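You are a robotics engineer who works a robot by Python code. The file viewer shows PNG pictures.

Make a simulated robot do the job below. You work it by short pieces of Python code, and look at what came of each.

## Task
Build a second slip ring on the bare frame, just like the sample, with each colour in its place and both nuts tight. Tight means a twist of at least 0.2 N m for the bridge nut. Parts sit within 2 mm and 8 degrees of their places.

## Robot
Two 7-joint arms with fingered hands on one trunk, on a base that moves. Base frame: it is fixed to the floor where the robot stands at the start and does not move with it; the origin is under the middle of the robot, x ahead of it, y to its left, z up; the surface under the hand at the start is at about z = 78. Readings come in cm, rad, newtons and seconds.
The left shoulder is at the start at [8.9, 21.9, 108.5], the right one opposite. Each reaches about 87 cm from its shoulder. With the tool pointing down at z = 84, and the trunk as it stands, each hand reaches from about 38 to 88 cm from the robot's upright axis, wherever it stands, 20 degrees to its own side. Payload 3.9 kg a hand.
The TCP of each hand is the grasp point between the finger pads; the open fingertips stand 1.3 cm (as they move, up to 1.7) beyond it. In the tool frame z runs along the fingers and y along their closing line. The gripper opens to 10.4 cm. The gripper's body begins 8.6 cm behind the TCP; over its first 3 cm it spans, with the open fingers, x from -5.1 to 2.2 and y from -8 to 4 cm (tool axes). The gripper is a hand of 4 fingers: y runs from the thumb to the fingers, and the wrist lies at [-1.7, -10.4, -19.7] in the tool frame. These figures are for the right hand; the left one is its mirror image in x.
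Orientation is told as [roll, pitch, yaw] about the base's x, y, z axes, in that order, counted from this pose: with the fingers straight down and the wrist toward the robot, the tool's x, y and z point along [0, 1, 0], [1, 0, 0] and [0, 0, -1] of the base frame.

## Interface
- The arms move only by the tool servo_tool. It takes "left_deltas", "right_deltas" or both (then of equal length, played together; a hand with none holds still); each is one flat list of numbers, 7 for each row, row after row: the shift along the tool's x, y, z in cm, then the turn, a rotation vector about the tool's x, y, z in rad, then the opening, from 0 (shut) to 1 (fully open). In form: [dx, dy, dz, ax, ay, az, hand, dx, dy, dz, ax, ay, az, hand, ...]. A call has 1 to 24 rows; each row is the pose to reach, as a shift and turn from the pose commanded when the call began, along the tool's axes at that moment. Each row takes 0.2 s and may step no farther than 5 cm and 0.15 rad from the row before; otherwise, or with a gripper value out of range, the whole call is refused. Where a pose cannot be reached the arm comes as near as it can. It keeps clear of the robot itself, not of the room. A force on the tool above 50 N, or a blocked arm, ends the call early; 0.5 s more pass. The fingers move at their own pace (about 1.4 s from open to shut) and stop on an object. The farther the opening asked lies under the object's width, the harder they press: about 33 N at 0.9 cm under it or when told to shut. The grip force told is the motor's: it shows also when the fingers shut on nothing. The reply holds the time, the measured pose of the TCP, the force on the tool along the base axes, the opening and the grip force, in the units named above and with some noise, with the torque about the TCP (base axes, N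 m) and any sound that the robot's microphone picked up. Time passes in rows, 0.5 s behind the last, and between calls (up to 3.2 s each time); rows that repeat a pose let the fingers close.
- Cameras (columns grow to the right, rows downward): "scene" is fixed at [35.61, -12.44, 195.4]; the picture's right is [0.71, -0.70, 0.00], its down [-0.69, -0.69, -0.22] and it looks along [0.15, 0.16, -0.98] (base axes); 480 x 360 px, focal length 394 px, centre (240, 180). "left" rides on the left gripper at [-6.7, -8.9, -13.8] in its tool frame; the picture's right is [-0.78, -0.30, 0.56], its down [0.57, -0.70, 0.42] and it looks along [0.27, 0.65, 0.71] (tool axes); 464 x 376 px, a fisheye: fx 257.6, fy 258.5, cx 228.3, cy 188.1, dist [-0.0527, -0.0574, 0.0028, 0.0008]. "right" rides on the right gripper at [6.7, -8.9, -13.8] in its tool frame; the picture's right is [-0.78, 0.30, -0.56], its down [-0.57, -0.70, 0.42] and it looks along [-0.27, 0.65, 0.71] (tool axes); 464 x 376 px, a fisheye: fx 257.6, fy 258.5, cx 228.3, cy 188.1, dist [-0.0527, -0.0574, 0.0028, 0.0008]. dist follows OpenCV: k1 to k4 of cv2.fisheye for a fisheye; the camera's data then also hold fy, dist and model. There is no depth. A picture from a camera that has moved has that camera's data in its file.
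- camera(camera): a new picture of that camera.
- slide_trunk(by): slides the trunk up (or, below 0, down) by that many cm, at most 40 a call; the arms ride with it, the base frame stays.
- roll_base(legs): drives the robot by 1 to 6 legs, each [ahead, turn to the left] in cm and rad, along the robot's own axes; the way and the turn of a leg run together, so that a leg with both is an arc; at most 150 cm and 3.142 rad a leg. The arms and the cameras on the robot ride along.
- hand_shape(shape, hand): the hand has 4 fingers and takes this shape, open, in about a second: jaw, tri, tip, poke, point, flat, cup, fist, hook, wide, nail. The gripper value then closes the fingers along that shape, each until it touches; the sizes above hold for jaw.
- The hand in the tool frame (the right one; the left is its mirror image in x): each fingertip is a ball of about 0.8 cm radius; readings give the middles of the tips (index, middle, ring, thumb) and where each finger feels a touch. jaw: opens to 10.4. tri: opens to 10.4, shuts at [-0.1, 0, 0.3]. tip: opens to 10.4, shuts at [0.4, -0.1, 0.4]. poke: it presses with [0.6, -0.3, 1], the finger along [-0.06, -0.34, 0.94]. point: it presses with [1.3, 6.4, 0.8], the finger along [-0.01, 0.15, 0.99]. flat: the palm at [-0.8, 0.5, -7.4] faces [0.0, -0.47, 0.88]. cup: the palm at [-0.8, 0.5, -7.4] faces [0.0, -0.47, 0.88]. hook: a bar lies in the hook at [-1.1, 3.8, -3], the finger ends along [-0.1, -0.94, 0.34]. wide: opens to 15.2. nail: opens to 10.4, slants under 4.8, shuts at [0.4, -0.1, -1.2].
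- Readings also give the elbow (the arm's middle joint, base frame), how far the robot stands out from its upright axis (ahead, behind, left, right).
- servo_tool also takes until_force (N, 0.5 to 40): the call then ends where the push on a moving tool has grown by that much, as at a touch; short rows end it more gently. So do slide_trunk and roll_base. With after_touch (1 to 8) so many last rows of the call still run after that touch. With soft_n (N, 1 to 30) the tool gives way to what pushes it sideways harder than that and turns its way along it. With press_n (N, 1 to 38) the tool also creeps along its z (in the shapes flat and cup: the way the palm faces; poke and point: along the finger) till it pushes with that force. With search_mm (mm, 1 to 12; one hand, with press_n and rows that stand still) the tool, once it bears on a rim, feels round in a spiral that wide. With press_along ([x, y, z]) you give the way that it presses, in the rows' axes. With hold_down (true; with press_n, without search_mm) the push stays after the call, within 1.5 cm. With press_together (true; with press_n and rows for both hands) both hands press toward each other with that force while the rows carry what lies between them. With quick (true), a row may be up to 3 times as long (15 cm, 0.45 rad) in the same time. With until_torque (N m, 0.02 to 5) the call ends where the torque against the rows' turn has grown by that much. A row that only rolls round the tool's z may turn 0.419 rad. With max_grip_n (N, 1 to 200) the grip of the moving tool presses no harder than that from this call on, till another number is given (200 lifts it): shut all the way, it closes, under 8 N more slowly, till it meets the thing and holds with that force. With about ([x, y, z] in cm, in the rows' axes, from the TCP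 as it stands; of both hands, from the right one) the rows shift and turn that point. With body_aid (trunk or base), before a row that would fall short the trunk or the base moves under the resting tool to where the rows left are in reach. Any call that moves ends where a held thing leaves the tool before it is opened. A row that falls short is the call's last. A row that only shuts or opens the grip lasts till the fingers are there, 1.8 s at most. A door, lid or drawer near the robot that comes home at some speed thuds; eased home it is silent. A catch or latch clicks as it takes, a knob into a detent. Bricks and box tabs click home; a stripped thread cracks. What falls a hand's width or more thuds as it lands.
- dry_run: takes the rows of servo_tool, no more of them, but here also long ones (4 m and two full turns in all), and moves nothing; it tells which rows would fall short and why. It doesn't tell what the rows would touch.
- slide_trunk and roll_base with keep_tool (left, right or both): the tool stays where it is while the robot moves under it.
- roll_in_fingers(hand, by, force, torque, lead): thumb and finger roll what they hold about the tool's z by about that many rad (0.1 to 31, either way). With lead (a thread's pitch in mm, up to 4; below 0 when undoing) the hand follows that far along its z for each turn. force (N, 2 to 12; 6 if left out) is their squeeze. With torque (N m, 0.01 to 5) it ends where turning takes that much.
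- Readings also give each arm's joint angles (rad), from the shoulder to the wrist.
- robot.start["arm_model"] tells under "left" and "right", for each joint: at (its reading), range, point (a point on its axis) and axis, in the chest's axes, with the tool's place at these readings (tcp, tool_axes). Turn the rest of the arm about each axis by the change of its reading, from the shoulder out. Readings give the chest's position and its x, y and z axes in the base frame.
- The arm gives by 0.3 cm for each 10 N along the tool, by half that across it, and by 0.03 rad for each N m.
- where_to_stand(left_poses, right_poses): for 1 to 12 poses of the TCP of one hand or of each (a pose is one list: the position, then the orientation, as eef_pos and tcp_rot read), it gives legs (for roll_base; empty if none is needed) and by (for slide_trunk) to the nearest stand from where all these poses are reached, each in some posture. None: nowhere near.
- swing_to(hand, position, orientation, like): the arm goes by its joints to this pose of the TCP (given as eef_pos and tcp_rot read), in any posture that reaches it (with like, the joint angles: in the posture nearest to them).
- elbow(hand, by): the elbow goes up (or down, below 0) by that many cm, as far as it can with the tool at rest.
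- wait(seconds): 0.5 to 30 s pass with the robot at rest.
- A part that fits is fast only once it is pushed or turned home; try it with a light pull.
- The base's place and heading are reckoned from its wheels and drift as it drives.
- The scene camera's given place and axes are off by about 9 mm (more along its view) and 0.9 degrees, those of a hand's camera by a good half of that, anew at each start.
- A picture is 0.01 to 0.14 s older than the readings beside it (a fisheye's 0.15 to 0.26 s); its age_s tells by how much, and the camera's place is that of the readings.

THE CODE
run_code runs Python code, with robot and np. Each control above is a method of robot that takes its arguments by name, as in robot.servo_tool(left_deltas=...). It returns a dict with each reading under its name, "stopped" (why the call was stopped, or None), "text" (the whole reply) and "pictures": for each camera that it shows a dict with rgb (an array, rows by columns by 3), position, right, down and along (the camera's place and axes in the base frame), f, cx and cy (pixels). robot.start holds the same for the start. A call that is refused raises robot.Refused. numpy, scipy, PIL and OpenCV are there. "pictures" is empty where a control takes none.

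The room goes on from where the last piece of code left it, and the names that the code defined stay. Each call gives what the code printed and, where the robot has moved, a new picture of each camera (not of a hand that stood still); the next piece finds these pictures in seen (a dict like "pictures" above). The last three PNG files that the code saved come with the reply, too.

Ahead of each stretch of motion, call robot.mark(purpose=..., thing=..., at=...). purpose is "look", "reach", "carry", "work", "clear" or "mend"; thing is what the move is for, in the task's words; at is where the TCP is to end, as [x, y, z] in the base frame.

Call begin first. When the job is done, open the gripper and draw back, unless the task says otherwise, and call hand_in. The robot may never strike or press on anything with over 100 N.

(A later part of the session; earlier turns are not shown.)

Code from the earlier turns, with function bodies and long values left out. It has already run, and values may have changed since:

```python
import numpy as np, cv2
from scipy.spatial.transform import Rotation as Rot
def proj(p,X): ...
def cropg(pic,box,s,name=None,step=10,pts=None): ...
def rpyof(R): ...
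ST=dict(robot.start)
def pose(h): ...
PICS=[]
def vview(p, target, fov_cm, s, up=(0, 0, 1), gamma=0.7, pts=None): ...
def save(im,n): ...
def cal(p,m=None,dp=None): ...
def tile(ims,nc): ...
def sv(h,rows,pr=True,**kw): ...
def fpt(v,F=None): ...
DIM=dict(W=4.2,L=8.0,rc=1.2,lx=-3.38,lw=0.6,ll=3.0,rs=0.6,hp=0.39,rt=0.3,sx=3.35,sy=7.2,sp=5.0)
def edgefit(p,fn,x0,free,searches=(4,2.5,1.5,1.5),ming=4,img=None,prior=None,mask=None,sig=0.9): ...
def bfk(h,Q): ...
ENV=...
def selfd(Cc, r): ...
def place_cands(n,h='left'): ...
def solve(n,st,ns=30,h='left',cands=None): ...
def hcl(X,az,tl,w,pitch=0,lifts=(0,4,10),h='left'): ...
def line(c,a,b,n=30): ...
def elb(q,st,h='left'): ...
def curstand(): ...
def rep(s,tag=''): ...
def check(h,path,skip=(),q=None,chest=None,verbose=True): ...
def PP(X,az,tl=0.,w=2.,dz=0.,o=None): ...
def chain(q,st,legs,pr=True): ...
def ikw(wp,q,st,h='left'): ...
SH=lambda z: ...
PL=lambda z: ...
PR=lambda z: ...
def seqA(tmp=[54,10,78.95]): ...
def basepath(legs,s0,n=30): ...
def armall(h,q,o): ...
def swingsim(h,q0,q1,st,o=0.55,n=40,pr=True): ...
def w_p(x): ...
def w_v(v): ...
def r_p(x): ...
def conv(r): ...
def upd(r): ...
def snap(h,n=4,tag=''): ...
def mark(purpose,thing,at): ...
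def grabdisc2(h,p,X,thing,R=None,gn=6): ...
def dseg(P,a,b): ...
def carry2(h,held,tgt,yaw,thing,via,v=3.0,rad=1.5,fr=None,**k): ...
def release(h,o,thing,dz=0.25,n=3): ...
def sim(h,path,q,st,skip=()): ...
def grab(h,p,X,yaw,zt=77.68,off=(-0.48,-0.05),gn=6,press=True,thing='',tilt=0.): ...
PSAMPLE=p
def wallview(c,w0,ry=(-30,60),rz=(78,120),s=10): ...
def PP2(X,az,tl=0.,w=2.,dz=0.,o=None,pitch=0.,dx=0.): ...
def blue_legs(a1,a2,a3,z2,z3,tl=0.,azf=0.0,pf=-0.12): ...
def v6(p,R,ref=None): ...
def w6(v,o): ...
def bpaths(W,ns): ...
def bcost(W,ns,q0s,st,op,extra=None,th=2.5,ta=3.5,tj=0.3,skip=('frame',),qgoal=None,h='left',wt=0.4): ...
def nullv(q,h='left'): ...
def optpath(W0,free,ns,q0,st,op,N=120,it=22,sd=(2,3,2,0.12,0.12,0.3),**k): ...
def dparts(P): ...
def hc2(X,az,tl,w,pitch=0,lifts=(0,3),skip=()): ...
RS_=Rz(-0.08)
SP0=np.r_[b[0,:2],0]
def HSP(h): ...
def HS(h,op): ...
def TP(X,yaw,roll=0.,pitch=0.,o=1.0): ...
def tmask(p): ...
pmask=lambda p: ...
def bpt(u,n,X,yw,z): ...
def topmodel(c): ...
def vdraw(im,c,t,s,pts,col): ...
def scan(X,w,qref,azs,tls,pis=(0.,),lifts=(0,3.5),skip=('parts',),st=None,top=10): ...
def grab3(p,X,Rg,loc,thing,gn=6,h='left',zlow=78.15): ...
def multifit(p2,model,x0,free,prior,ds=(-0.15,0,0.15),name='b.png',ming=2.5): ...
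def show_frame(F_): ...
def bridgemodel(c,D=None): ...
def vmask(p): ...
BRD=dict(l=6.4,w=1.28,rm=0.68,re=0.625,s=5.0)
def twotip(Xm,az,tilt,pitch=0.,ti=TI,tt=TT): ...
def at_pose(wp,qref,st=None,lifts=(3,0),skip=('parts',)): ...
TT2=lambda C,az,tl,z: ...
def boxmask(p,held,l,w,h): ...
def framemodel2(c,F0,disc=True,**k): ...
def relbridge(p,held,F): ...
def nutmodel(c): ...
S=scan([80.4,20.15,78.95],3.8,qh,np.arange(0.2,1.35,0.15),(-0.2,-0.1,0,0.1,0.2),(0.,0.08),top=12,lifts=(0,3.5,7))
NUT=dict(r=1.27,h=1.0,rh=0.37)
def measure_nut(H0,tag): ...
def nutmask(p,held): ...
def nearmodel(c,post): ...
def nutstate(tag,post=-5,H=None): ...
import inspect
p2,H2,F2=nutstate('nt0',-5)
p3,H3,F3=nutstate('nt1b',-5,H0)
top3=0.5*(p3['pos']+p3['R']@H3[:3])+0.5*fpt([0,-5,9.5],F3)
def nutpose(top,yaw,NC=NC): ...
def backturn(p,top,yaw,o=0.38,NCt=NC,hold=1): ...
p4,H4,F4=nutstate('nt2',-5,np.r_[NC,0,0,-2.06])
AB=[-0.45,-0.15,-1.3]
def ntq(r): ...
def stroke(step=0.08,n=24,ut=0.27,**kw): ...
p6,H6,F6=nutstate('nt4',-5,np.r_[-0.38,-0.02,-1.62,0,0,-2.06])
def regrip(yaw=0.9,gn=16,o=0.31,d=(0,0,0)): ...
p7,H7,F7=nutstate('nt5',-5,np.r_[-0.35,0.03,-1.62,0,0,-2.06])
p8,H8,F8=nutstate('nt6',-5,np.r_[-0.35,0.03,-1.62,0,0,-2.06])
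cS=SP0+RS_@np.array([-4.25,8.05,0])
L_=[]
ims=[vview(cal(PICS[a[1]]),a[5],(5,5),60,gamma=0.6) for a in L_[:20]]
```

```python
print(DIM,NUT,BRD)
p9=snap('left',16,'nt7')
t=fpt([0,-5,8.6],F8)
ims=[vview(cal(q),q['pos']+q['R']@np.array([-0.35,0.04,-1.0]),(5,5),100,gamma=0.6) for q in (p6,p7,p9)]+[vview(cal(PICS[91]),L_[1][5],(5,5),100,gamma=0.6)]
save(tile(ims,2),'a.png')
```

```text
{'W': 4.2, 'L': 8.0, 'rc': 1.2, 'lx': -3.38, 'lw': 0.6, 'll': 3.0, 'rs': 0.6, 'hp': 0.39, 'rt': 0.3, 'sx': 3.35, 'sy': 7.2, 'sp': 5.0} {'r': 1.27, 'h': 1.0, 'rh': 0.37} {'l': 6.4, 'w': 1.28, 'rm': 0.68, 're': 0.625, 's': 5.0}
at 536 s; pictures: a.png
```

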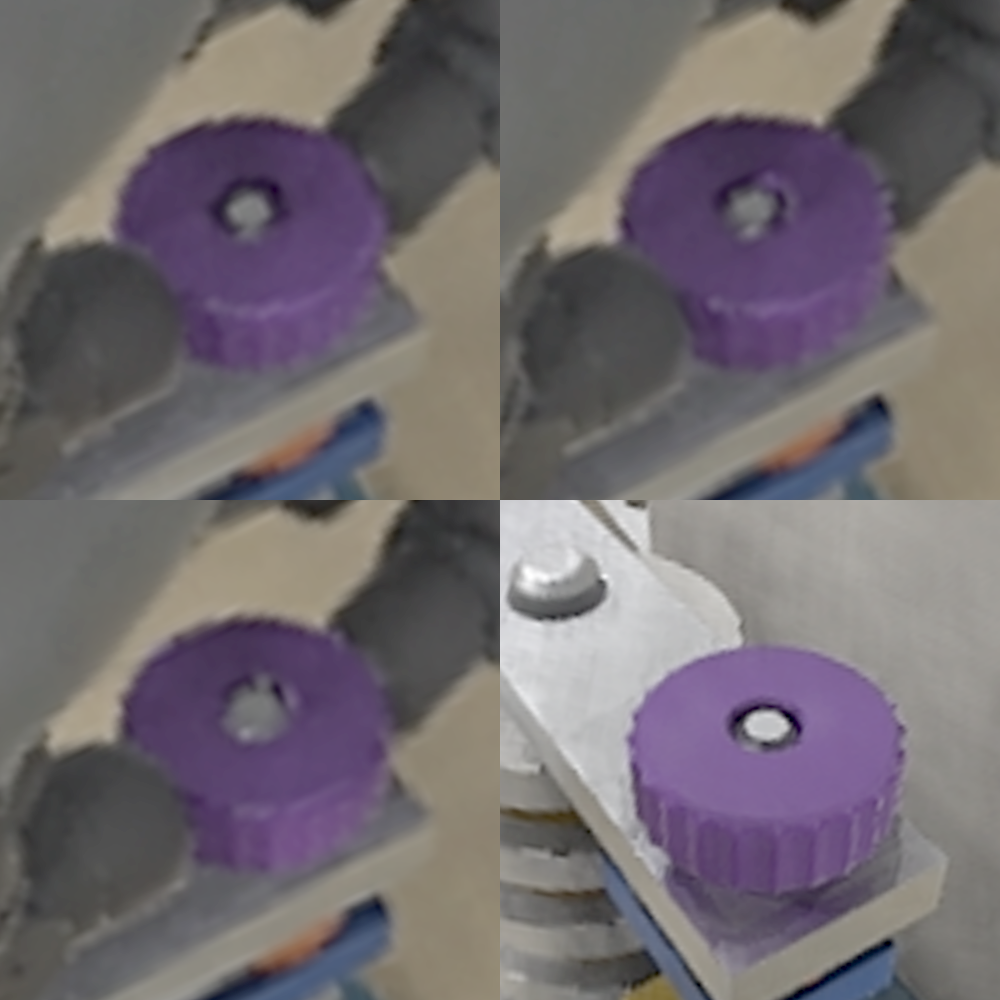

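```python
def vv(q): return vview(cal(q),q['pos']+q['R']@np.array([-0.35,0.04,-0.6]),(7,7),100,gamma=0.6)
Vs=[vv(q) for q in (p3,p6,p7,p9)]
def shift(a,b,box,m=None):
    x0,y0,x1,y1=box; T_=cv2.GaussianBlur(a,(0,0),2)[y0:y1,x0:x1].astype(np.float32); I=cv2.GaussianBlur(b,(0,0),2)[y0-40:y1+40,x0-40:x1+40].astype(np.float32)
    c=cv2.matchTemplate(I,T_,cv2.TM_CCOEFF_NORMED); j=np.unravel_index(c.argmax(),c.shape); return (j[1]-40,j[0]-40,round(float(c.max()),2))
im=Vs[1].copy()
BX={'nut':(205,180,420,300),'corner':(495,370,570,450),'side':(300,450,440,520),'blue':(440,465,520,530)}
for k,b in BX.items():
    cv2.rectangle(im,b[:2],b[2:],(255,255,0),1); print(k,[shift(Vs[1],v,b) for v in Vs[2:]])
save(tile([im,Vs[2],Vs[3],Vs[0]],2),'a.png')
```

```text
nut [(np.int64(3), np.int64(-2), 0.97), (np.int64(5), np.int64(0), 0.95)]
corner [(np.int64(8), np.int64(-5), 0.98), (np.int64(7), np.int64(-4), 0.98)]
side [(np.int64(8), np.int64(-2), 0.99), (np.int64(4), np.int64(-2), 0.98)]
blue [(np.int64(9), np.int64(-5), 0.99), (np.int64(7), np.int64(-5), 0.98)]
at 536 s; pictures: a.png
```

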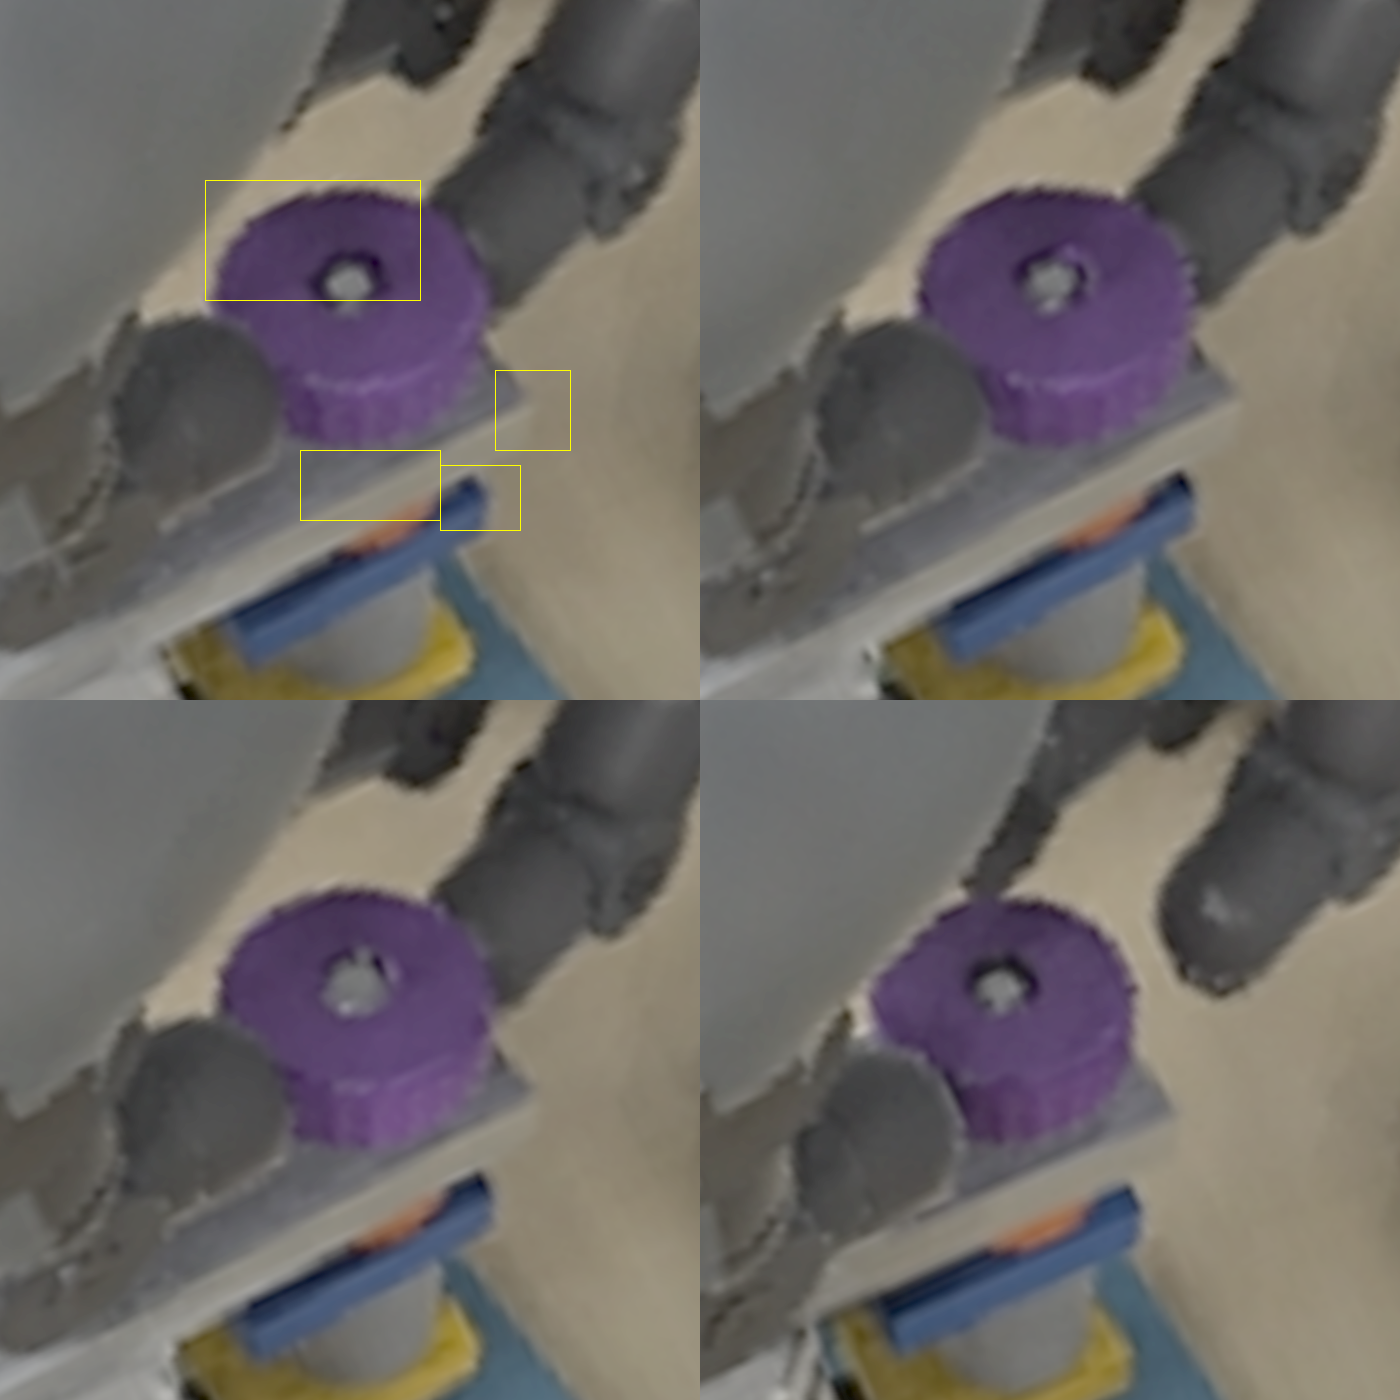

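```python
def cycle(n=2,dz=0.):
    for k in range(n):
        r=regrip(0.85,d=(0,0,dz if k==0 else 0))
        if not(r['left_gripper_force']>4 and 1.6<r['left_opening']<2.2 and np.linalg.norm(r['left_contact_force'])<8): print('check grip'); return r
        r=stroke(0.09,24)
        if r['stopped'] or ntq(r)>0.11: return r
    return r
r=cycle(2)
```

```text
stop: None | pos [46.073, -7.052, 86.48] rot [0.002, 0.0, 0.8405] F [3.2, -6.4, 1.5] T [0.02, 0.02, -0.18] open 3.12 grip 16.5
   > left_mean force: [3.06, -6.15, 1.1]
   > left_touch: [[-0.54, 1.78, -0.55], -, -, [-0.06, -1.82, -0.5]]
   > right_mean force: [-0.02, 0.04, -0.16]
   > left joints allow a turn about the tool's z of: [2.443, -2.793]
   tips [[-0.93, 2.15, -1.21], [1.07, -0.27, -5.26], [3.05, -0.68, -6.1], [0.18, -2.36, -1.28]]
check grip
at 542 s; pictures: scene, left
```

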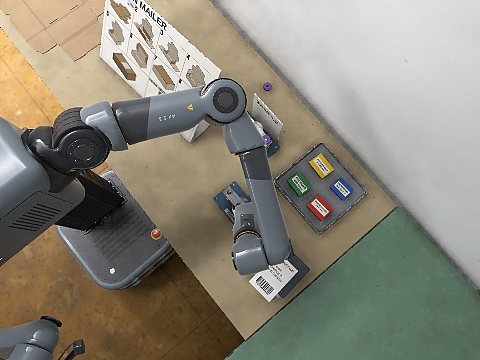

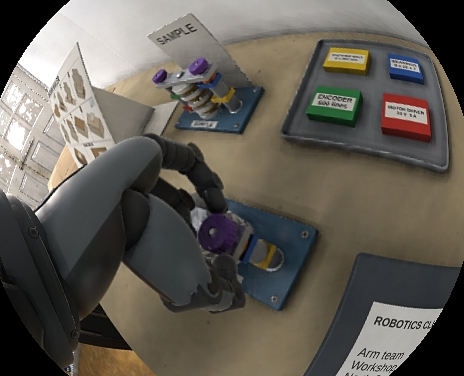

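```python
mark('mend','nut',pose('left')[0]+[0,0,0.25])
r=sv('left',[0,0,0,0,0,0,0.36]+[0,0,-0.25,0,0,0,0.36]*2)
pa,Ha,Fa=nutstate('nt8',-5,np.r_[-0.35,0.03,-1.45,0,0,-2.06])
```

```text
stop: None | pos [45.969, -6.803, 86.79] rot [0.003, -0.001, 0.8445] F [-0.5, -0.2, -0.2] T [0.01, -0.01, 0.01] open 3.77 grip 0.0
   > left joints allow a turn about the tool's z of: [2.443, -2.793]
   tips [[-1.03, 2.57, -1.18], [1.09, -0.26, -4.7], [2.92, -0.71, -5.46], [0.0, -2.64, -1.36]]
held [-0.475  0.039 -1.529  0.021  0.032 -2.06 ] rms 0.40 inl 0.85
frame [46.634 -2.089 78.84  -0.081  0.032 -0.032] 58 | nut top [ 0.04 -5.02  9.41] axis [ 0.043 -0.007  0.999]
at 545 s; pictures: scene, left, b.png, a.png
```

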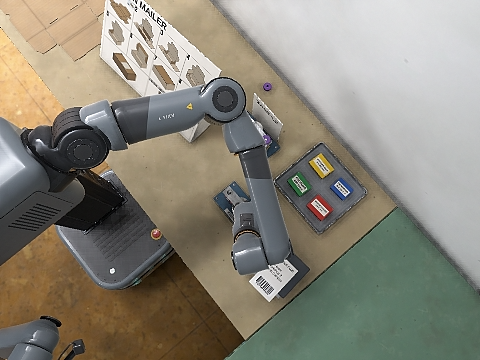

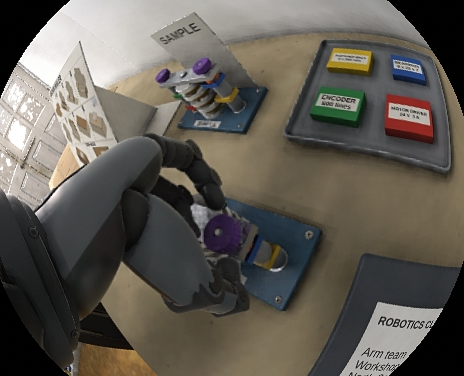

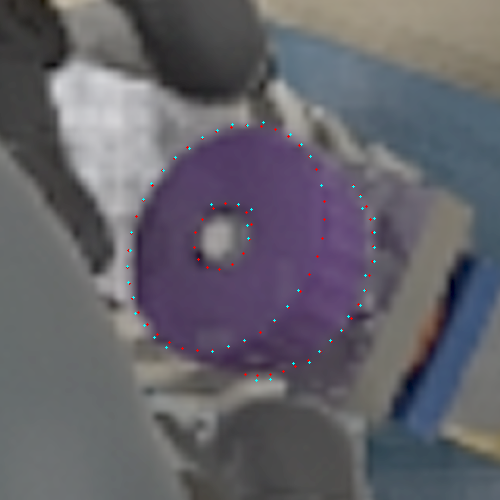

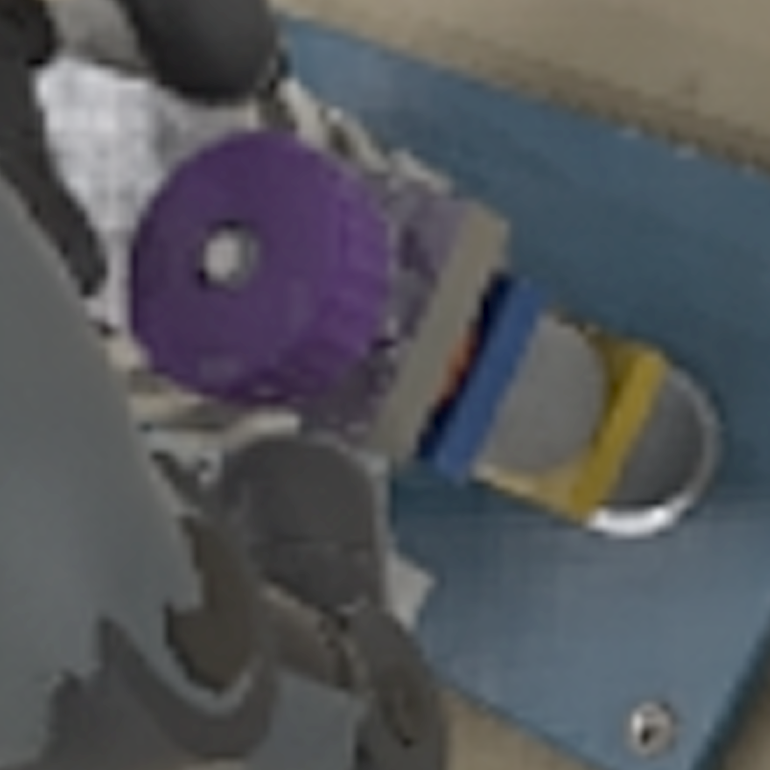

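```python
def stroke(step=0.08,n=24,ut=0.27,lead=0.0,**kw):
    rows=[]
    for i in range(1,n+1): rows+=[0,0,lead*step*i,0,0,step*i,0]
    y0=ST['left_tcp_rot'][2]
    r=sv('left',rows,about=AB,until_torque=ut,**kw); print('turned',round(y0-r['left_tcp_rot'][2],3),'torque about nut',round(ntq(r),3),'t',r['time']); return r
mark('work','nut',pose('left')[0])
r=sv('left',[-0.07,0.03,0,0,0,0,0]*2,max_grip_n=16)
if r['left_gripper_force']>4 and 1.6<r['left_opening']<2.2 and np.linalg.norm(r['left_contact_force'])<8:
    r=stroke(0.09,24)
```

```text
stop: None | pos [46.019, -6.813, 86.77] rot [0.003, -0.002, 0.8455] F [-1.9, -1.1, -0.4] T [-0.01, 0.0, -0.04] open 1.99 grip 7.0
   > left_touch: [[-0.74, 1.01, -1.23], -, -, [-0.43, -1.46, -1.34]]
   > left joints allow a turn about the tool's z of: [2.443, -2.793]
   tips [[-0.86, 1.56, -1.2], [1.11, -0.25, -5.28], [3.04, -0.72, -6.06], [0.02, -1.99, -1.32]]
stop: None | pos [46.827, -7.279, 86.84] rot [-0.002, 0.004, -1.3115] F [-0.4, 0.2, 0.6] T [0.0, -0.01, 0.07] open 1.92 grip 6.5
   > left_touch: [[-0.65, 1.05, -1.23], -, -, [-0.25, -1.33, -1.2]]
   > left joints allow a turn about the tool's z of: [0.175, -5.585]
   tips [[-0.91, 1.64, -1.2], [1.15, -0.26, -5.8], [2.98, -0.57, -6.45], [-0.09, -2.0, -1.31]]
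turned 2.157 torque about nut 0.071 t 552.0
at 552 s; pictures: scene, left
```

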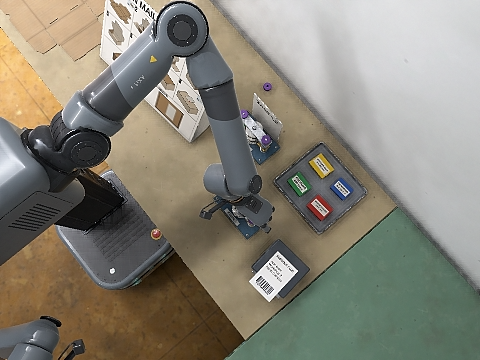

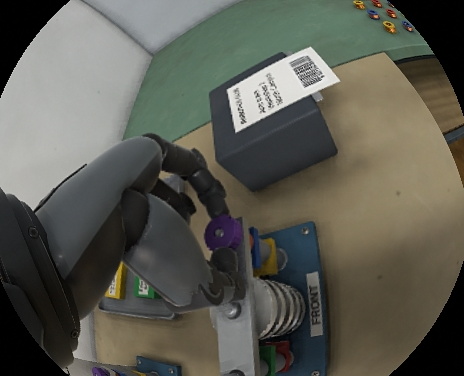

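```python
pb,Hb,Fb=nutstate('nt9',-5,np.r_[-0.40,0.03,-1.5,0,0,-2.06])
def knurl(q,top,Rw=np.eye(3),span=1.15,r=1.27):
    c=cal(q); v=c['position']-top; a0=np.arctan2(v[1],v[0]); A=a0+np.linspace(-span,span,231); rows=[]
    for z in np.linspace(0.2,0.85,14):
        X=top+np.c_[r*np.cos(A),r*np.sin(A),-z*np.ones_like(A)]; uv=proj(c,X).astype(np.float32)
        rows.append(cv2.remap(q['rgb'].astype(np.float32),uv[None,:,0],uv[None,:,1],cv2.INTER_CUBIC)[0])
    return A,np.array(rows)
# sample: ridge count
qs=PICS[91]; ts=L_[1][5]+[0,0,0.45]
xs,i_=edgefit(cal(qs),nutmodel(cal(qs)),np.r_[ts,0,0,0],(0,1,2),searches=(8,5,3,2)) if False else (None,None)
seq=[('p2',p2,H2),('p3',p3,H3),('p4',p4,H4),('p6',p6,H6),('p7',p7,H7),('p9',p9,H8),('pa',pa,Ha),('pb',pb,Hb)]
from scipy.ndimage import gaussian_filter1d as gf
out=[]
for nm,q,H in seq:
    top=q['pos']+q['R']@H[:3]; A,I=knurl(q,top); m=(I[...,2]>I[...,1]*1.25).mean(0)>0.9
    g=np.log(I.sum(2)).mean(0); g=(g-gf(g,12))*gf(m*1.,4)*m
    Ns=np.arange(14,40); Z=np.array([(g*np.exp(-1j*N*A)).sum() for N in Ns])/m.sum(); k=np.abs(Z).argmax()
    print(nm,'best N',Ns[k],'amp %.4f'%np.abs(Z[k]),'| N=24 amp %.4f phase %.2f (periods)'%(abs(Z[10]),np.angle(Z[10])/2/np.pi),'yaw',round(rpyof(q['R'])[2],3),'vis',A[m][[0,-1]].round(2))
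    im=I/I[:,m].mean()*110; out.append(cv2.resize(np.clip(im,0,255).astype(np.uint8),(924,100),interpolation=cv2.INTER_CUBIC))
save(np.concatenate(out,0),'c.png')
```

```text
held [-0.558 -0.064 -1.522 -0.008  0.013 -2.06 ] rms 0.43 inl 0.81
frame [46.645 -2.321 78.858 -0.08   0.02  -0.04 ] 66 | nut top [-0.06 -5.06  9.48] axis [-0.016  0.001  1.   ]
p2 best N 23 amp 0.0341 | N=24 amp 0.0306 phase 0.49 (periods) yaw 0.195 vis [-2.7  -1.16]
p3 best N 23 amp 0.0188 | N=24 amp 0.0188 phase -0.36 (periods) yaw -1.226 vis [2.31 3.77]
p4 best N 25 amp 0.0285 | N=24 amp 0.0254 phase -0.37 (periods) yaw 0.598 vis [-3.03 -0.73]
p6 best N 22 amp 0.0186 | N=24 amp 0.0134 phase 0.04 (periods) yaw -1.325 vis [1.9  3.61]
p7 best N 22 amp 0.0179 | N=24 amp 0.0121 phase -0.21 (periods) yaw -1.309 vis [1.99 3.62]
p9 best N 22 amp 0.0158 | N=24 amp 0.0145 phase -0.33 (periods) yaw -1.306 vis [2.02 3.63]
pa best N 24 amp 0.0244 | N=24 amp 0.0244 phase -0.13 (periods) yaw 0.846 vis [-2.81 -0.51]
pb best N 23 amp 0.0293 | N=24 amp 0.0287 phase -0.27 (periods) yaw -1.31 vis [1.98 3.62]
at 552 s; pictures: b.png, a.png, c.png
```

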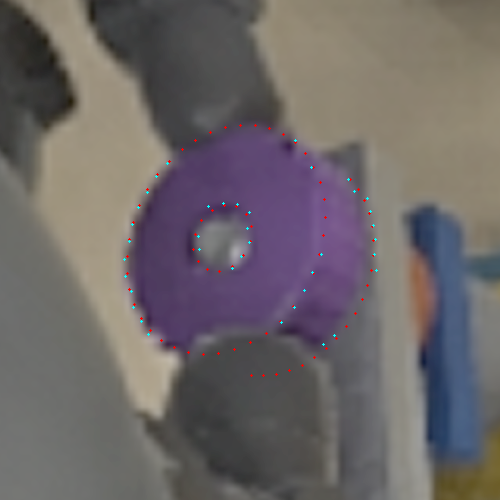

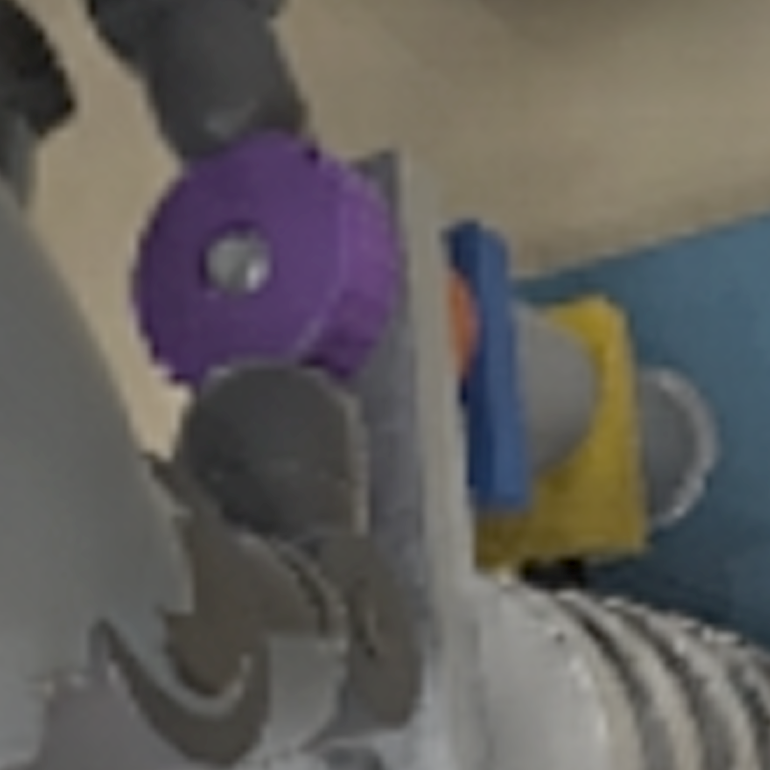

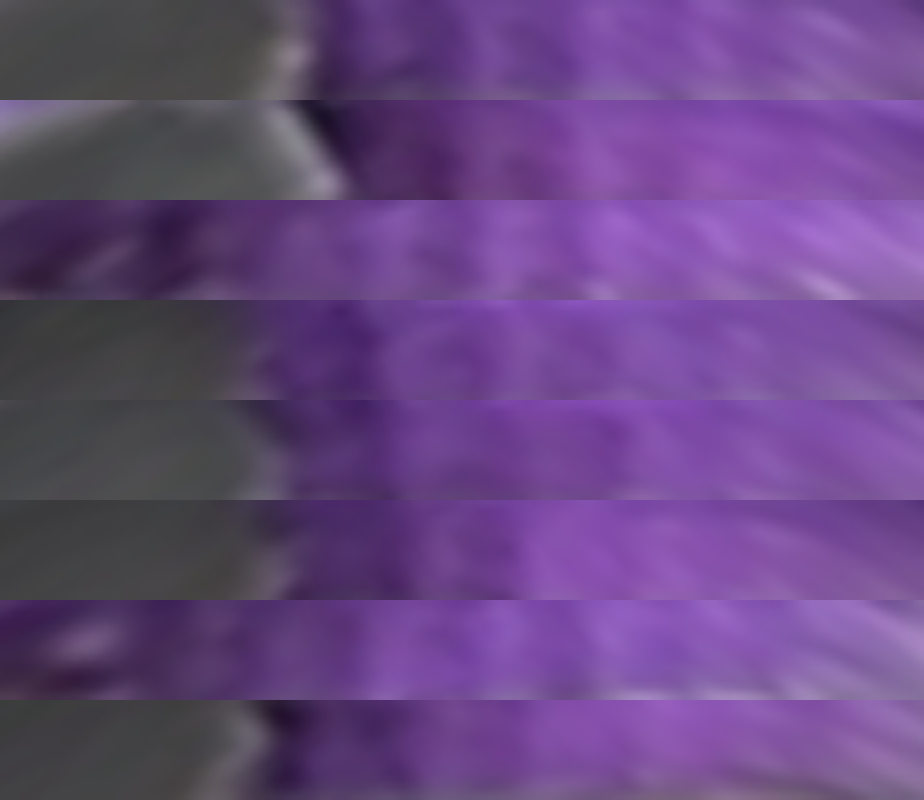

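```python
def openback(yaw,o=0.34,d=(0,0,0),hold=1):
    ang=yaw-ST['left_tcp_rot'][2]; n=max(3,int(np.ceil(abs(ang)/0.147+1.2))); wt=np.ones(n); wt[0]=.7; wt[-2:]=[.75,.35]; u=np.cumsum(wt)/wt.sum()
    rows=[0,0,0,0,0,0,o]; d=Rot.from_rotvec([0,0,-ang]).as_matrix()@np.array(d,float)
    for a in u: rows+=[*(d*a),0,0,-ang*a,o]
    rows+=[*d,0,0,-ang,o]*hold
    return sv('left',rows,about=AB)
mark('work','nut',nutpose(top3-[0,0,0.1],0.35)[0])
r=openback(0.35,d=(-0.07,0,0.2))
pc,Hc,Fc=nutstate('nt10',-5,np.r_[-0.38,0.02,-1.72,0,0,-2.06])
def kphase(q,H):
    top=q['pos']+q['R']@H[:3]; A,I=knurl(q,top); m=(I[...,2]>I[...,1]*1.25).mean(0)>0.9
    g=np.log(I.sum(2)).mean(0); g=(g-gf(g,12))*gf(m*1.,4)*m; Z=(g*np.exp(-24j*A)).sum()/m.sum(); return round(float(np.angle(Z)/2/np.pi),2),round(float(abs(Z)),3)
print(kphase(pc,Hc))
```

```text
stop: None | pos [46.436, -6.665, 86.59] rot [0.004, 0.007, 0.3525] F [-0.5, -0.7, 0.7] T [-0.01, 0.02, 0.01] open 3.49 grip 0.1
   > left joints allow a turn about the tool's z of: [1.92, -3.316]
   tips [[-0.92, 2.42, -1.12], [1.06, -0.39, -4.55], [2.94, -0.76, -5.42], [-0.1, -2.72, -1.21]]
held [-0.327 -0.057 -1.728 -0.018 -0.031 -2.06 ] rms 0.44 inl 0.90
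frame [46.597 -2.034 78.845 -0.08   0.029 -0.033] 43 | nut top [ 0.08 -5.02  9.39] axis [-0.02   0.016  1.   ]
(0.31, 0.028)
at 556 s; pictures: scene, left, b.png, a.png
```

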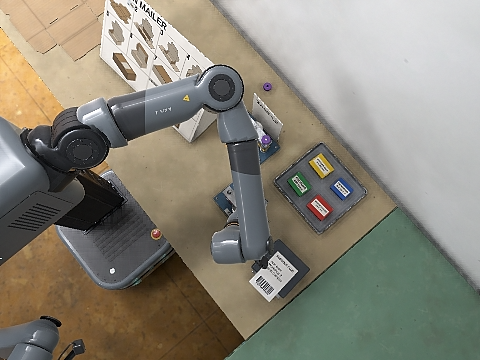

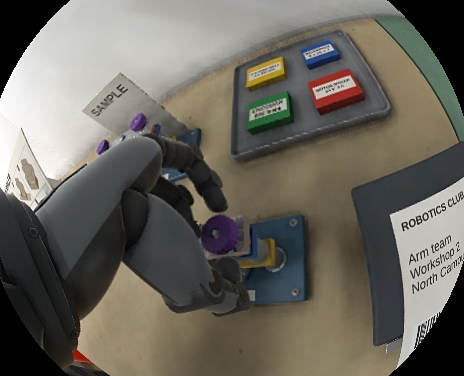

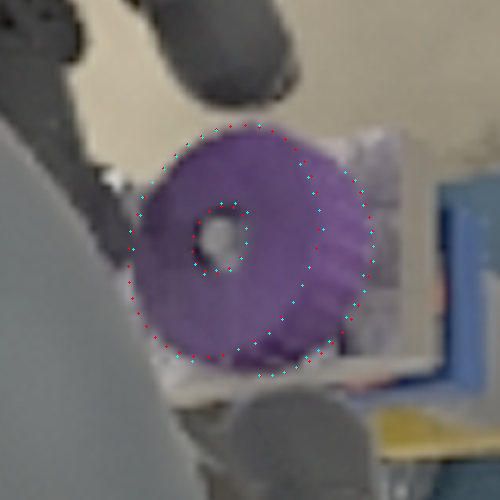

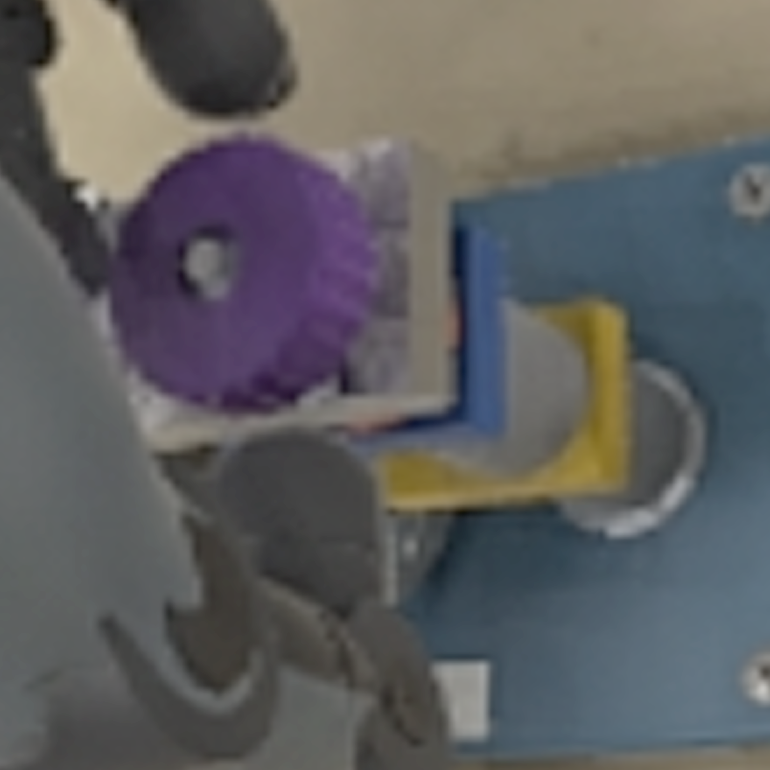

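```python
r=sv('left',[0.03,-0.05,0,0,0,0,0]*4,max_grip_n=28)
pd_=snap('left',4,'nt11'); Hd=multifit(pd_,nutmodel,np.r_[-0.36,0.0,-1.72,0,0,-2.06],(0,1,2,3,4),(0.2,0.2,0.12,0.06,0.06),ds=(-0.08,0.08)); print(kphase(pd_,Hd))
```

```text
stop: None | pos [46.338, -6.747, 86.63] rot [0.005, 0.005, 0.3515] F [0.8, -1.6, 0.5] T [0.02, -0.02, 0.01] open 1.75 grip 28.0
   > left_mean force: [1.14, -1.86, 0.23]
   > left_touch: [[-0.7, 1.01, -1.21], -, -, [-0.11, -1.31, -1.3]]
   > right_mean force: [-0.02, 0.49, -0.05]
   > left joints allow a turn about the tool's z of: [1.92, -3.316]
   tips [[-0.92, 1.37, -1.17], [1.22, -0.3, -5.59], [2.97, -0.66, -6.48], [0.18, -1.8, -1.37]]
held [-0.3    0.018 -1.737  0.004  0.026 -2.06 ] rms 0.43 inl 0.83
(-0.19, 0.025)
at 558 s; pictures: scene, left, b.png
```

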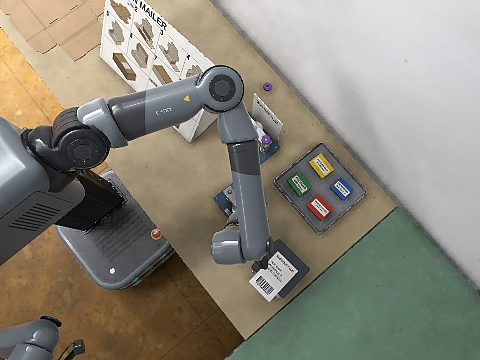

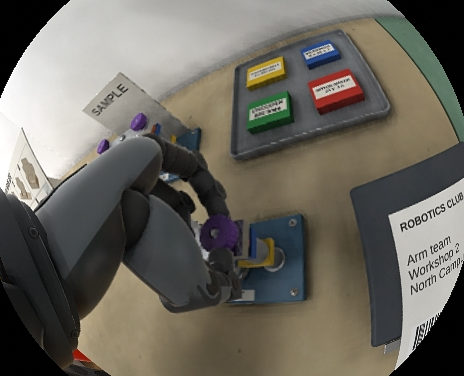

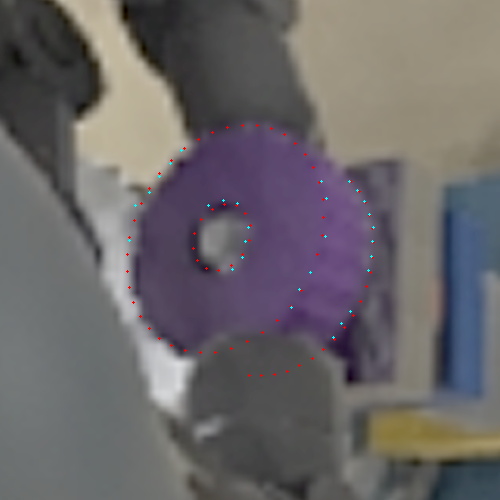

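```python
r=stroke(0.05,18,ut=0.15)
pe=snap('left',4,'nt12')
ims=[cropg(q,(190,205,260,265),9,step=0) for q in (pd_,pe)]
save((255*(np.concatenate(ims,1)/255.)**0.6).astype(np.uint8),'c.png')
```

```text
stop: None | pos [46.609, -6.802, 86.64] rot [0.0, 0.002, -0.5455] F [-1.6, -0.9, 0.0] T [0.03, -0.04, 0.08] open 1.47 grip 27.9
   > left_touch: [[-0.72, 0.97, -1.27], -, -, [-0.03, -1.3, -1.46]]
   > left joints allow a turn about the tool's z of: [1.047, -4.712]
   tips [[-0.79, 1.22, -1.33], [1.12, -0.34, -5.7], [2.98, -0.36, -6.4], [0.16, -1.52, -1.41]]
turned 0.897 torque about nut 0.082 t 562.2
at 562 s; pictures: scene, left, c.png
```

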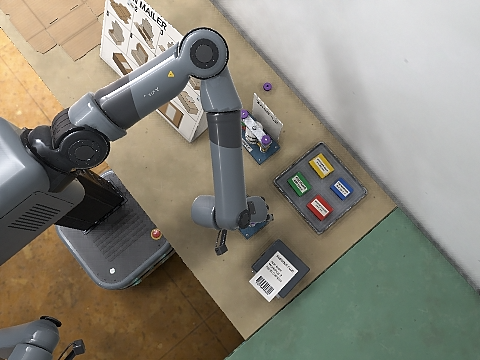

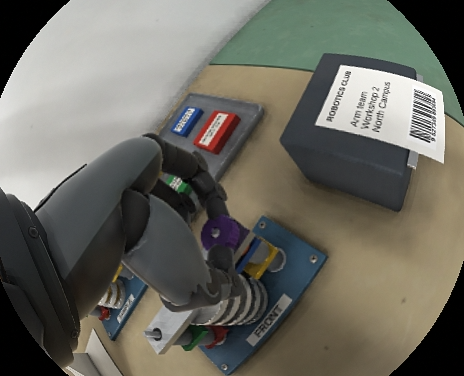

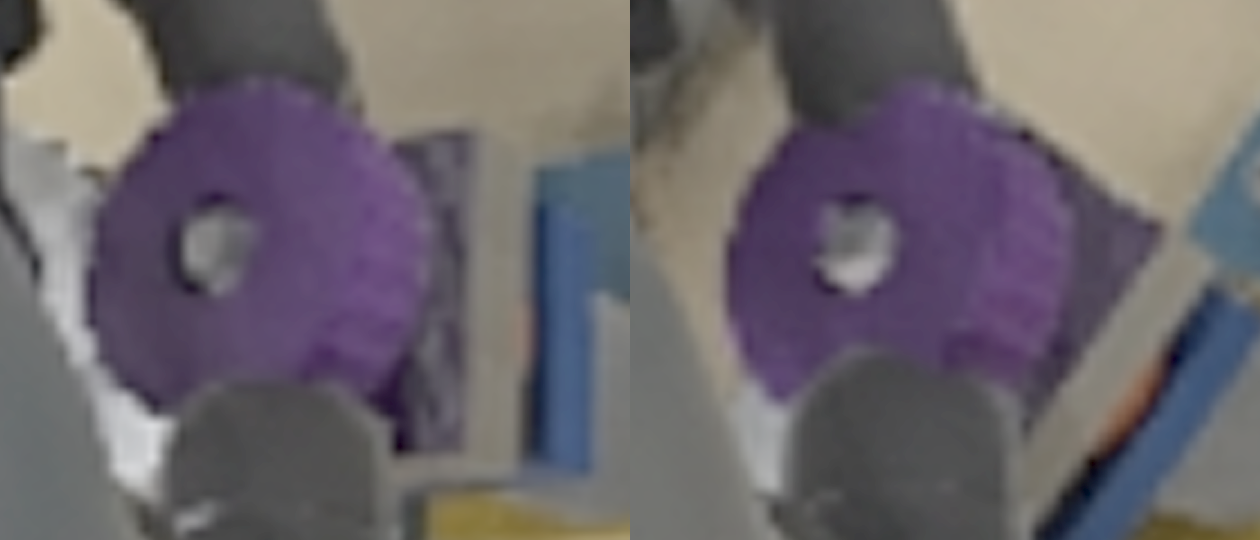

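```python
pe=snap('left',16,'nt12b')
He=multifit(pe,nutmodel,np.r_[-0.36,0.0,-1.72,0,0,-2.06],(0,1,2),(0.2,0.2,0.05),ds=(-0.08,0.08))
Hd=multifit(pd_,nutmodel,np.r_[-0.36,0.0,-1.72,0,0,-2.06],(0,1,2),(0.2,0.2,0.05),ds=(-0.08,0.08))
print(kphase(pd_,Hd),kphase(pe,He),rpyof(pd_['R'])[2],rpyof(pe['R'])[2])
def vv2(q,H,s=160): 
    im=vview(cal(q),q['pos']+q['R']@(H[:3]+[0,0,0.5]),(3.6,3.6),s,gamma=1.).astype(float); g=im.sum(2); g=np.log(g+10); g=cv2.GaussianBlur(g,(0,0),3)-cv2.GaussianBlur(g,(0,0),25); return np.repeat(np.clip(128+g*700,0,255).astype(np.uint8)[...,None],3,2)
save(tile([vv2(pd_,Hd),vv2(pe,He),vview(cal(pd_),pd_['pos']+pd_['R']@(Hd[:3]+[0,0,0.5]),(3.6,3.6),160,gamma=.5),vview(cal(pe),pe['pos']+pe['R']@(He[:3]+[0,0,0.5]),(3.6,3.6),160,gamma=.5)],2),'a.png')
im=cropg(pe,(130,200,335,376),6,step=0); save((255*(im/255.)**0.65).astype(np.uint8),'c.png')
```

```text
held [-0.389  0.034 -1.708  0.     0.    -2.06 ] rms 0.51 inl 0.86
held [-0.282  0.068 -1.712  0.     0.    -2.06 ] rms 0.43 inl 0.74
(-0.13, 0.024) (0.01, 0.027) 0.35270823794401385 -0.5440733725606619
at 562 s; pictures: b.png, a.png, c.png
```

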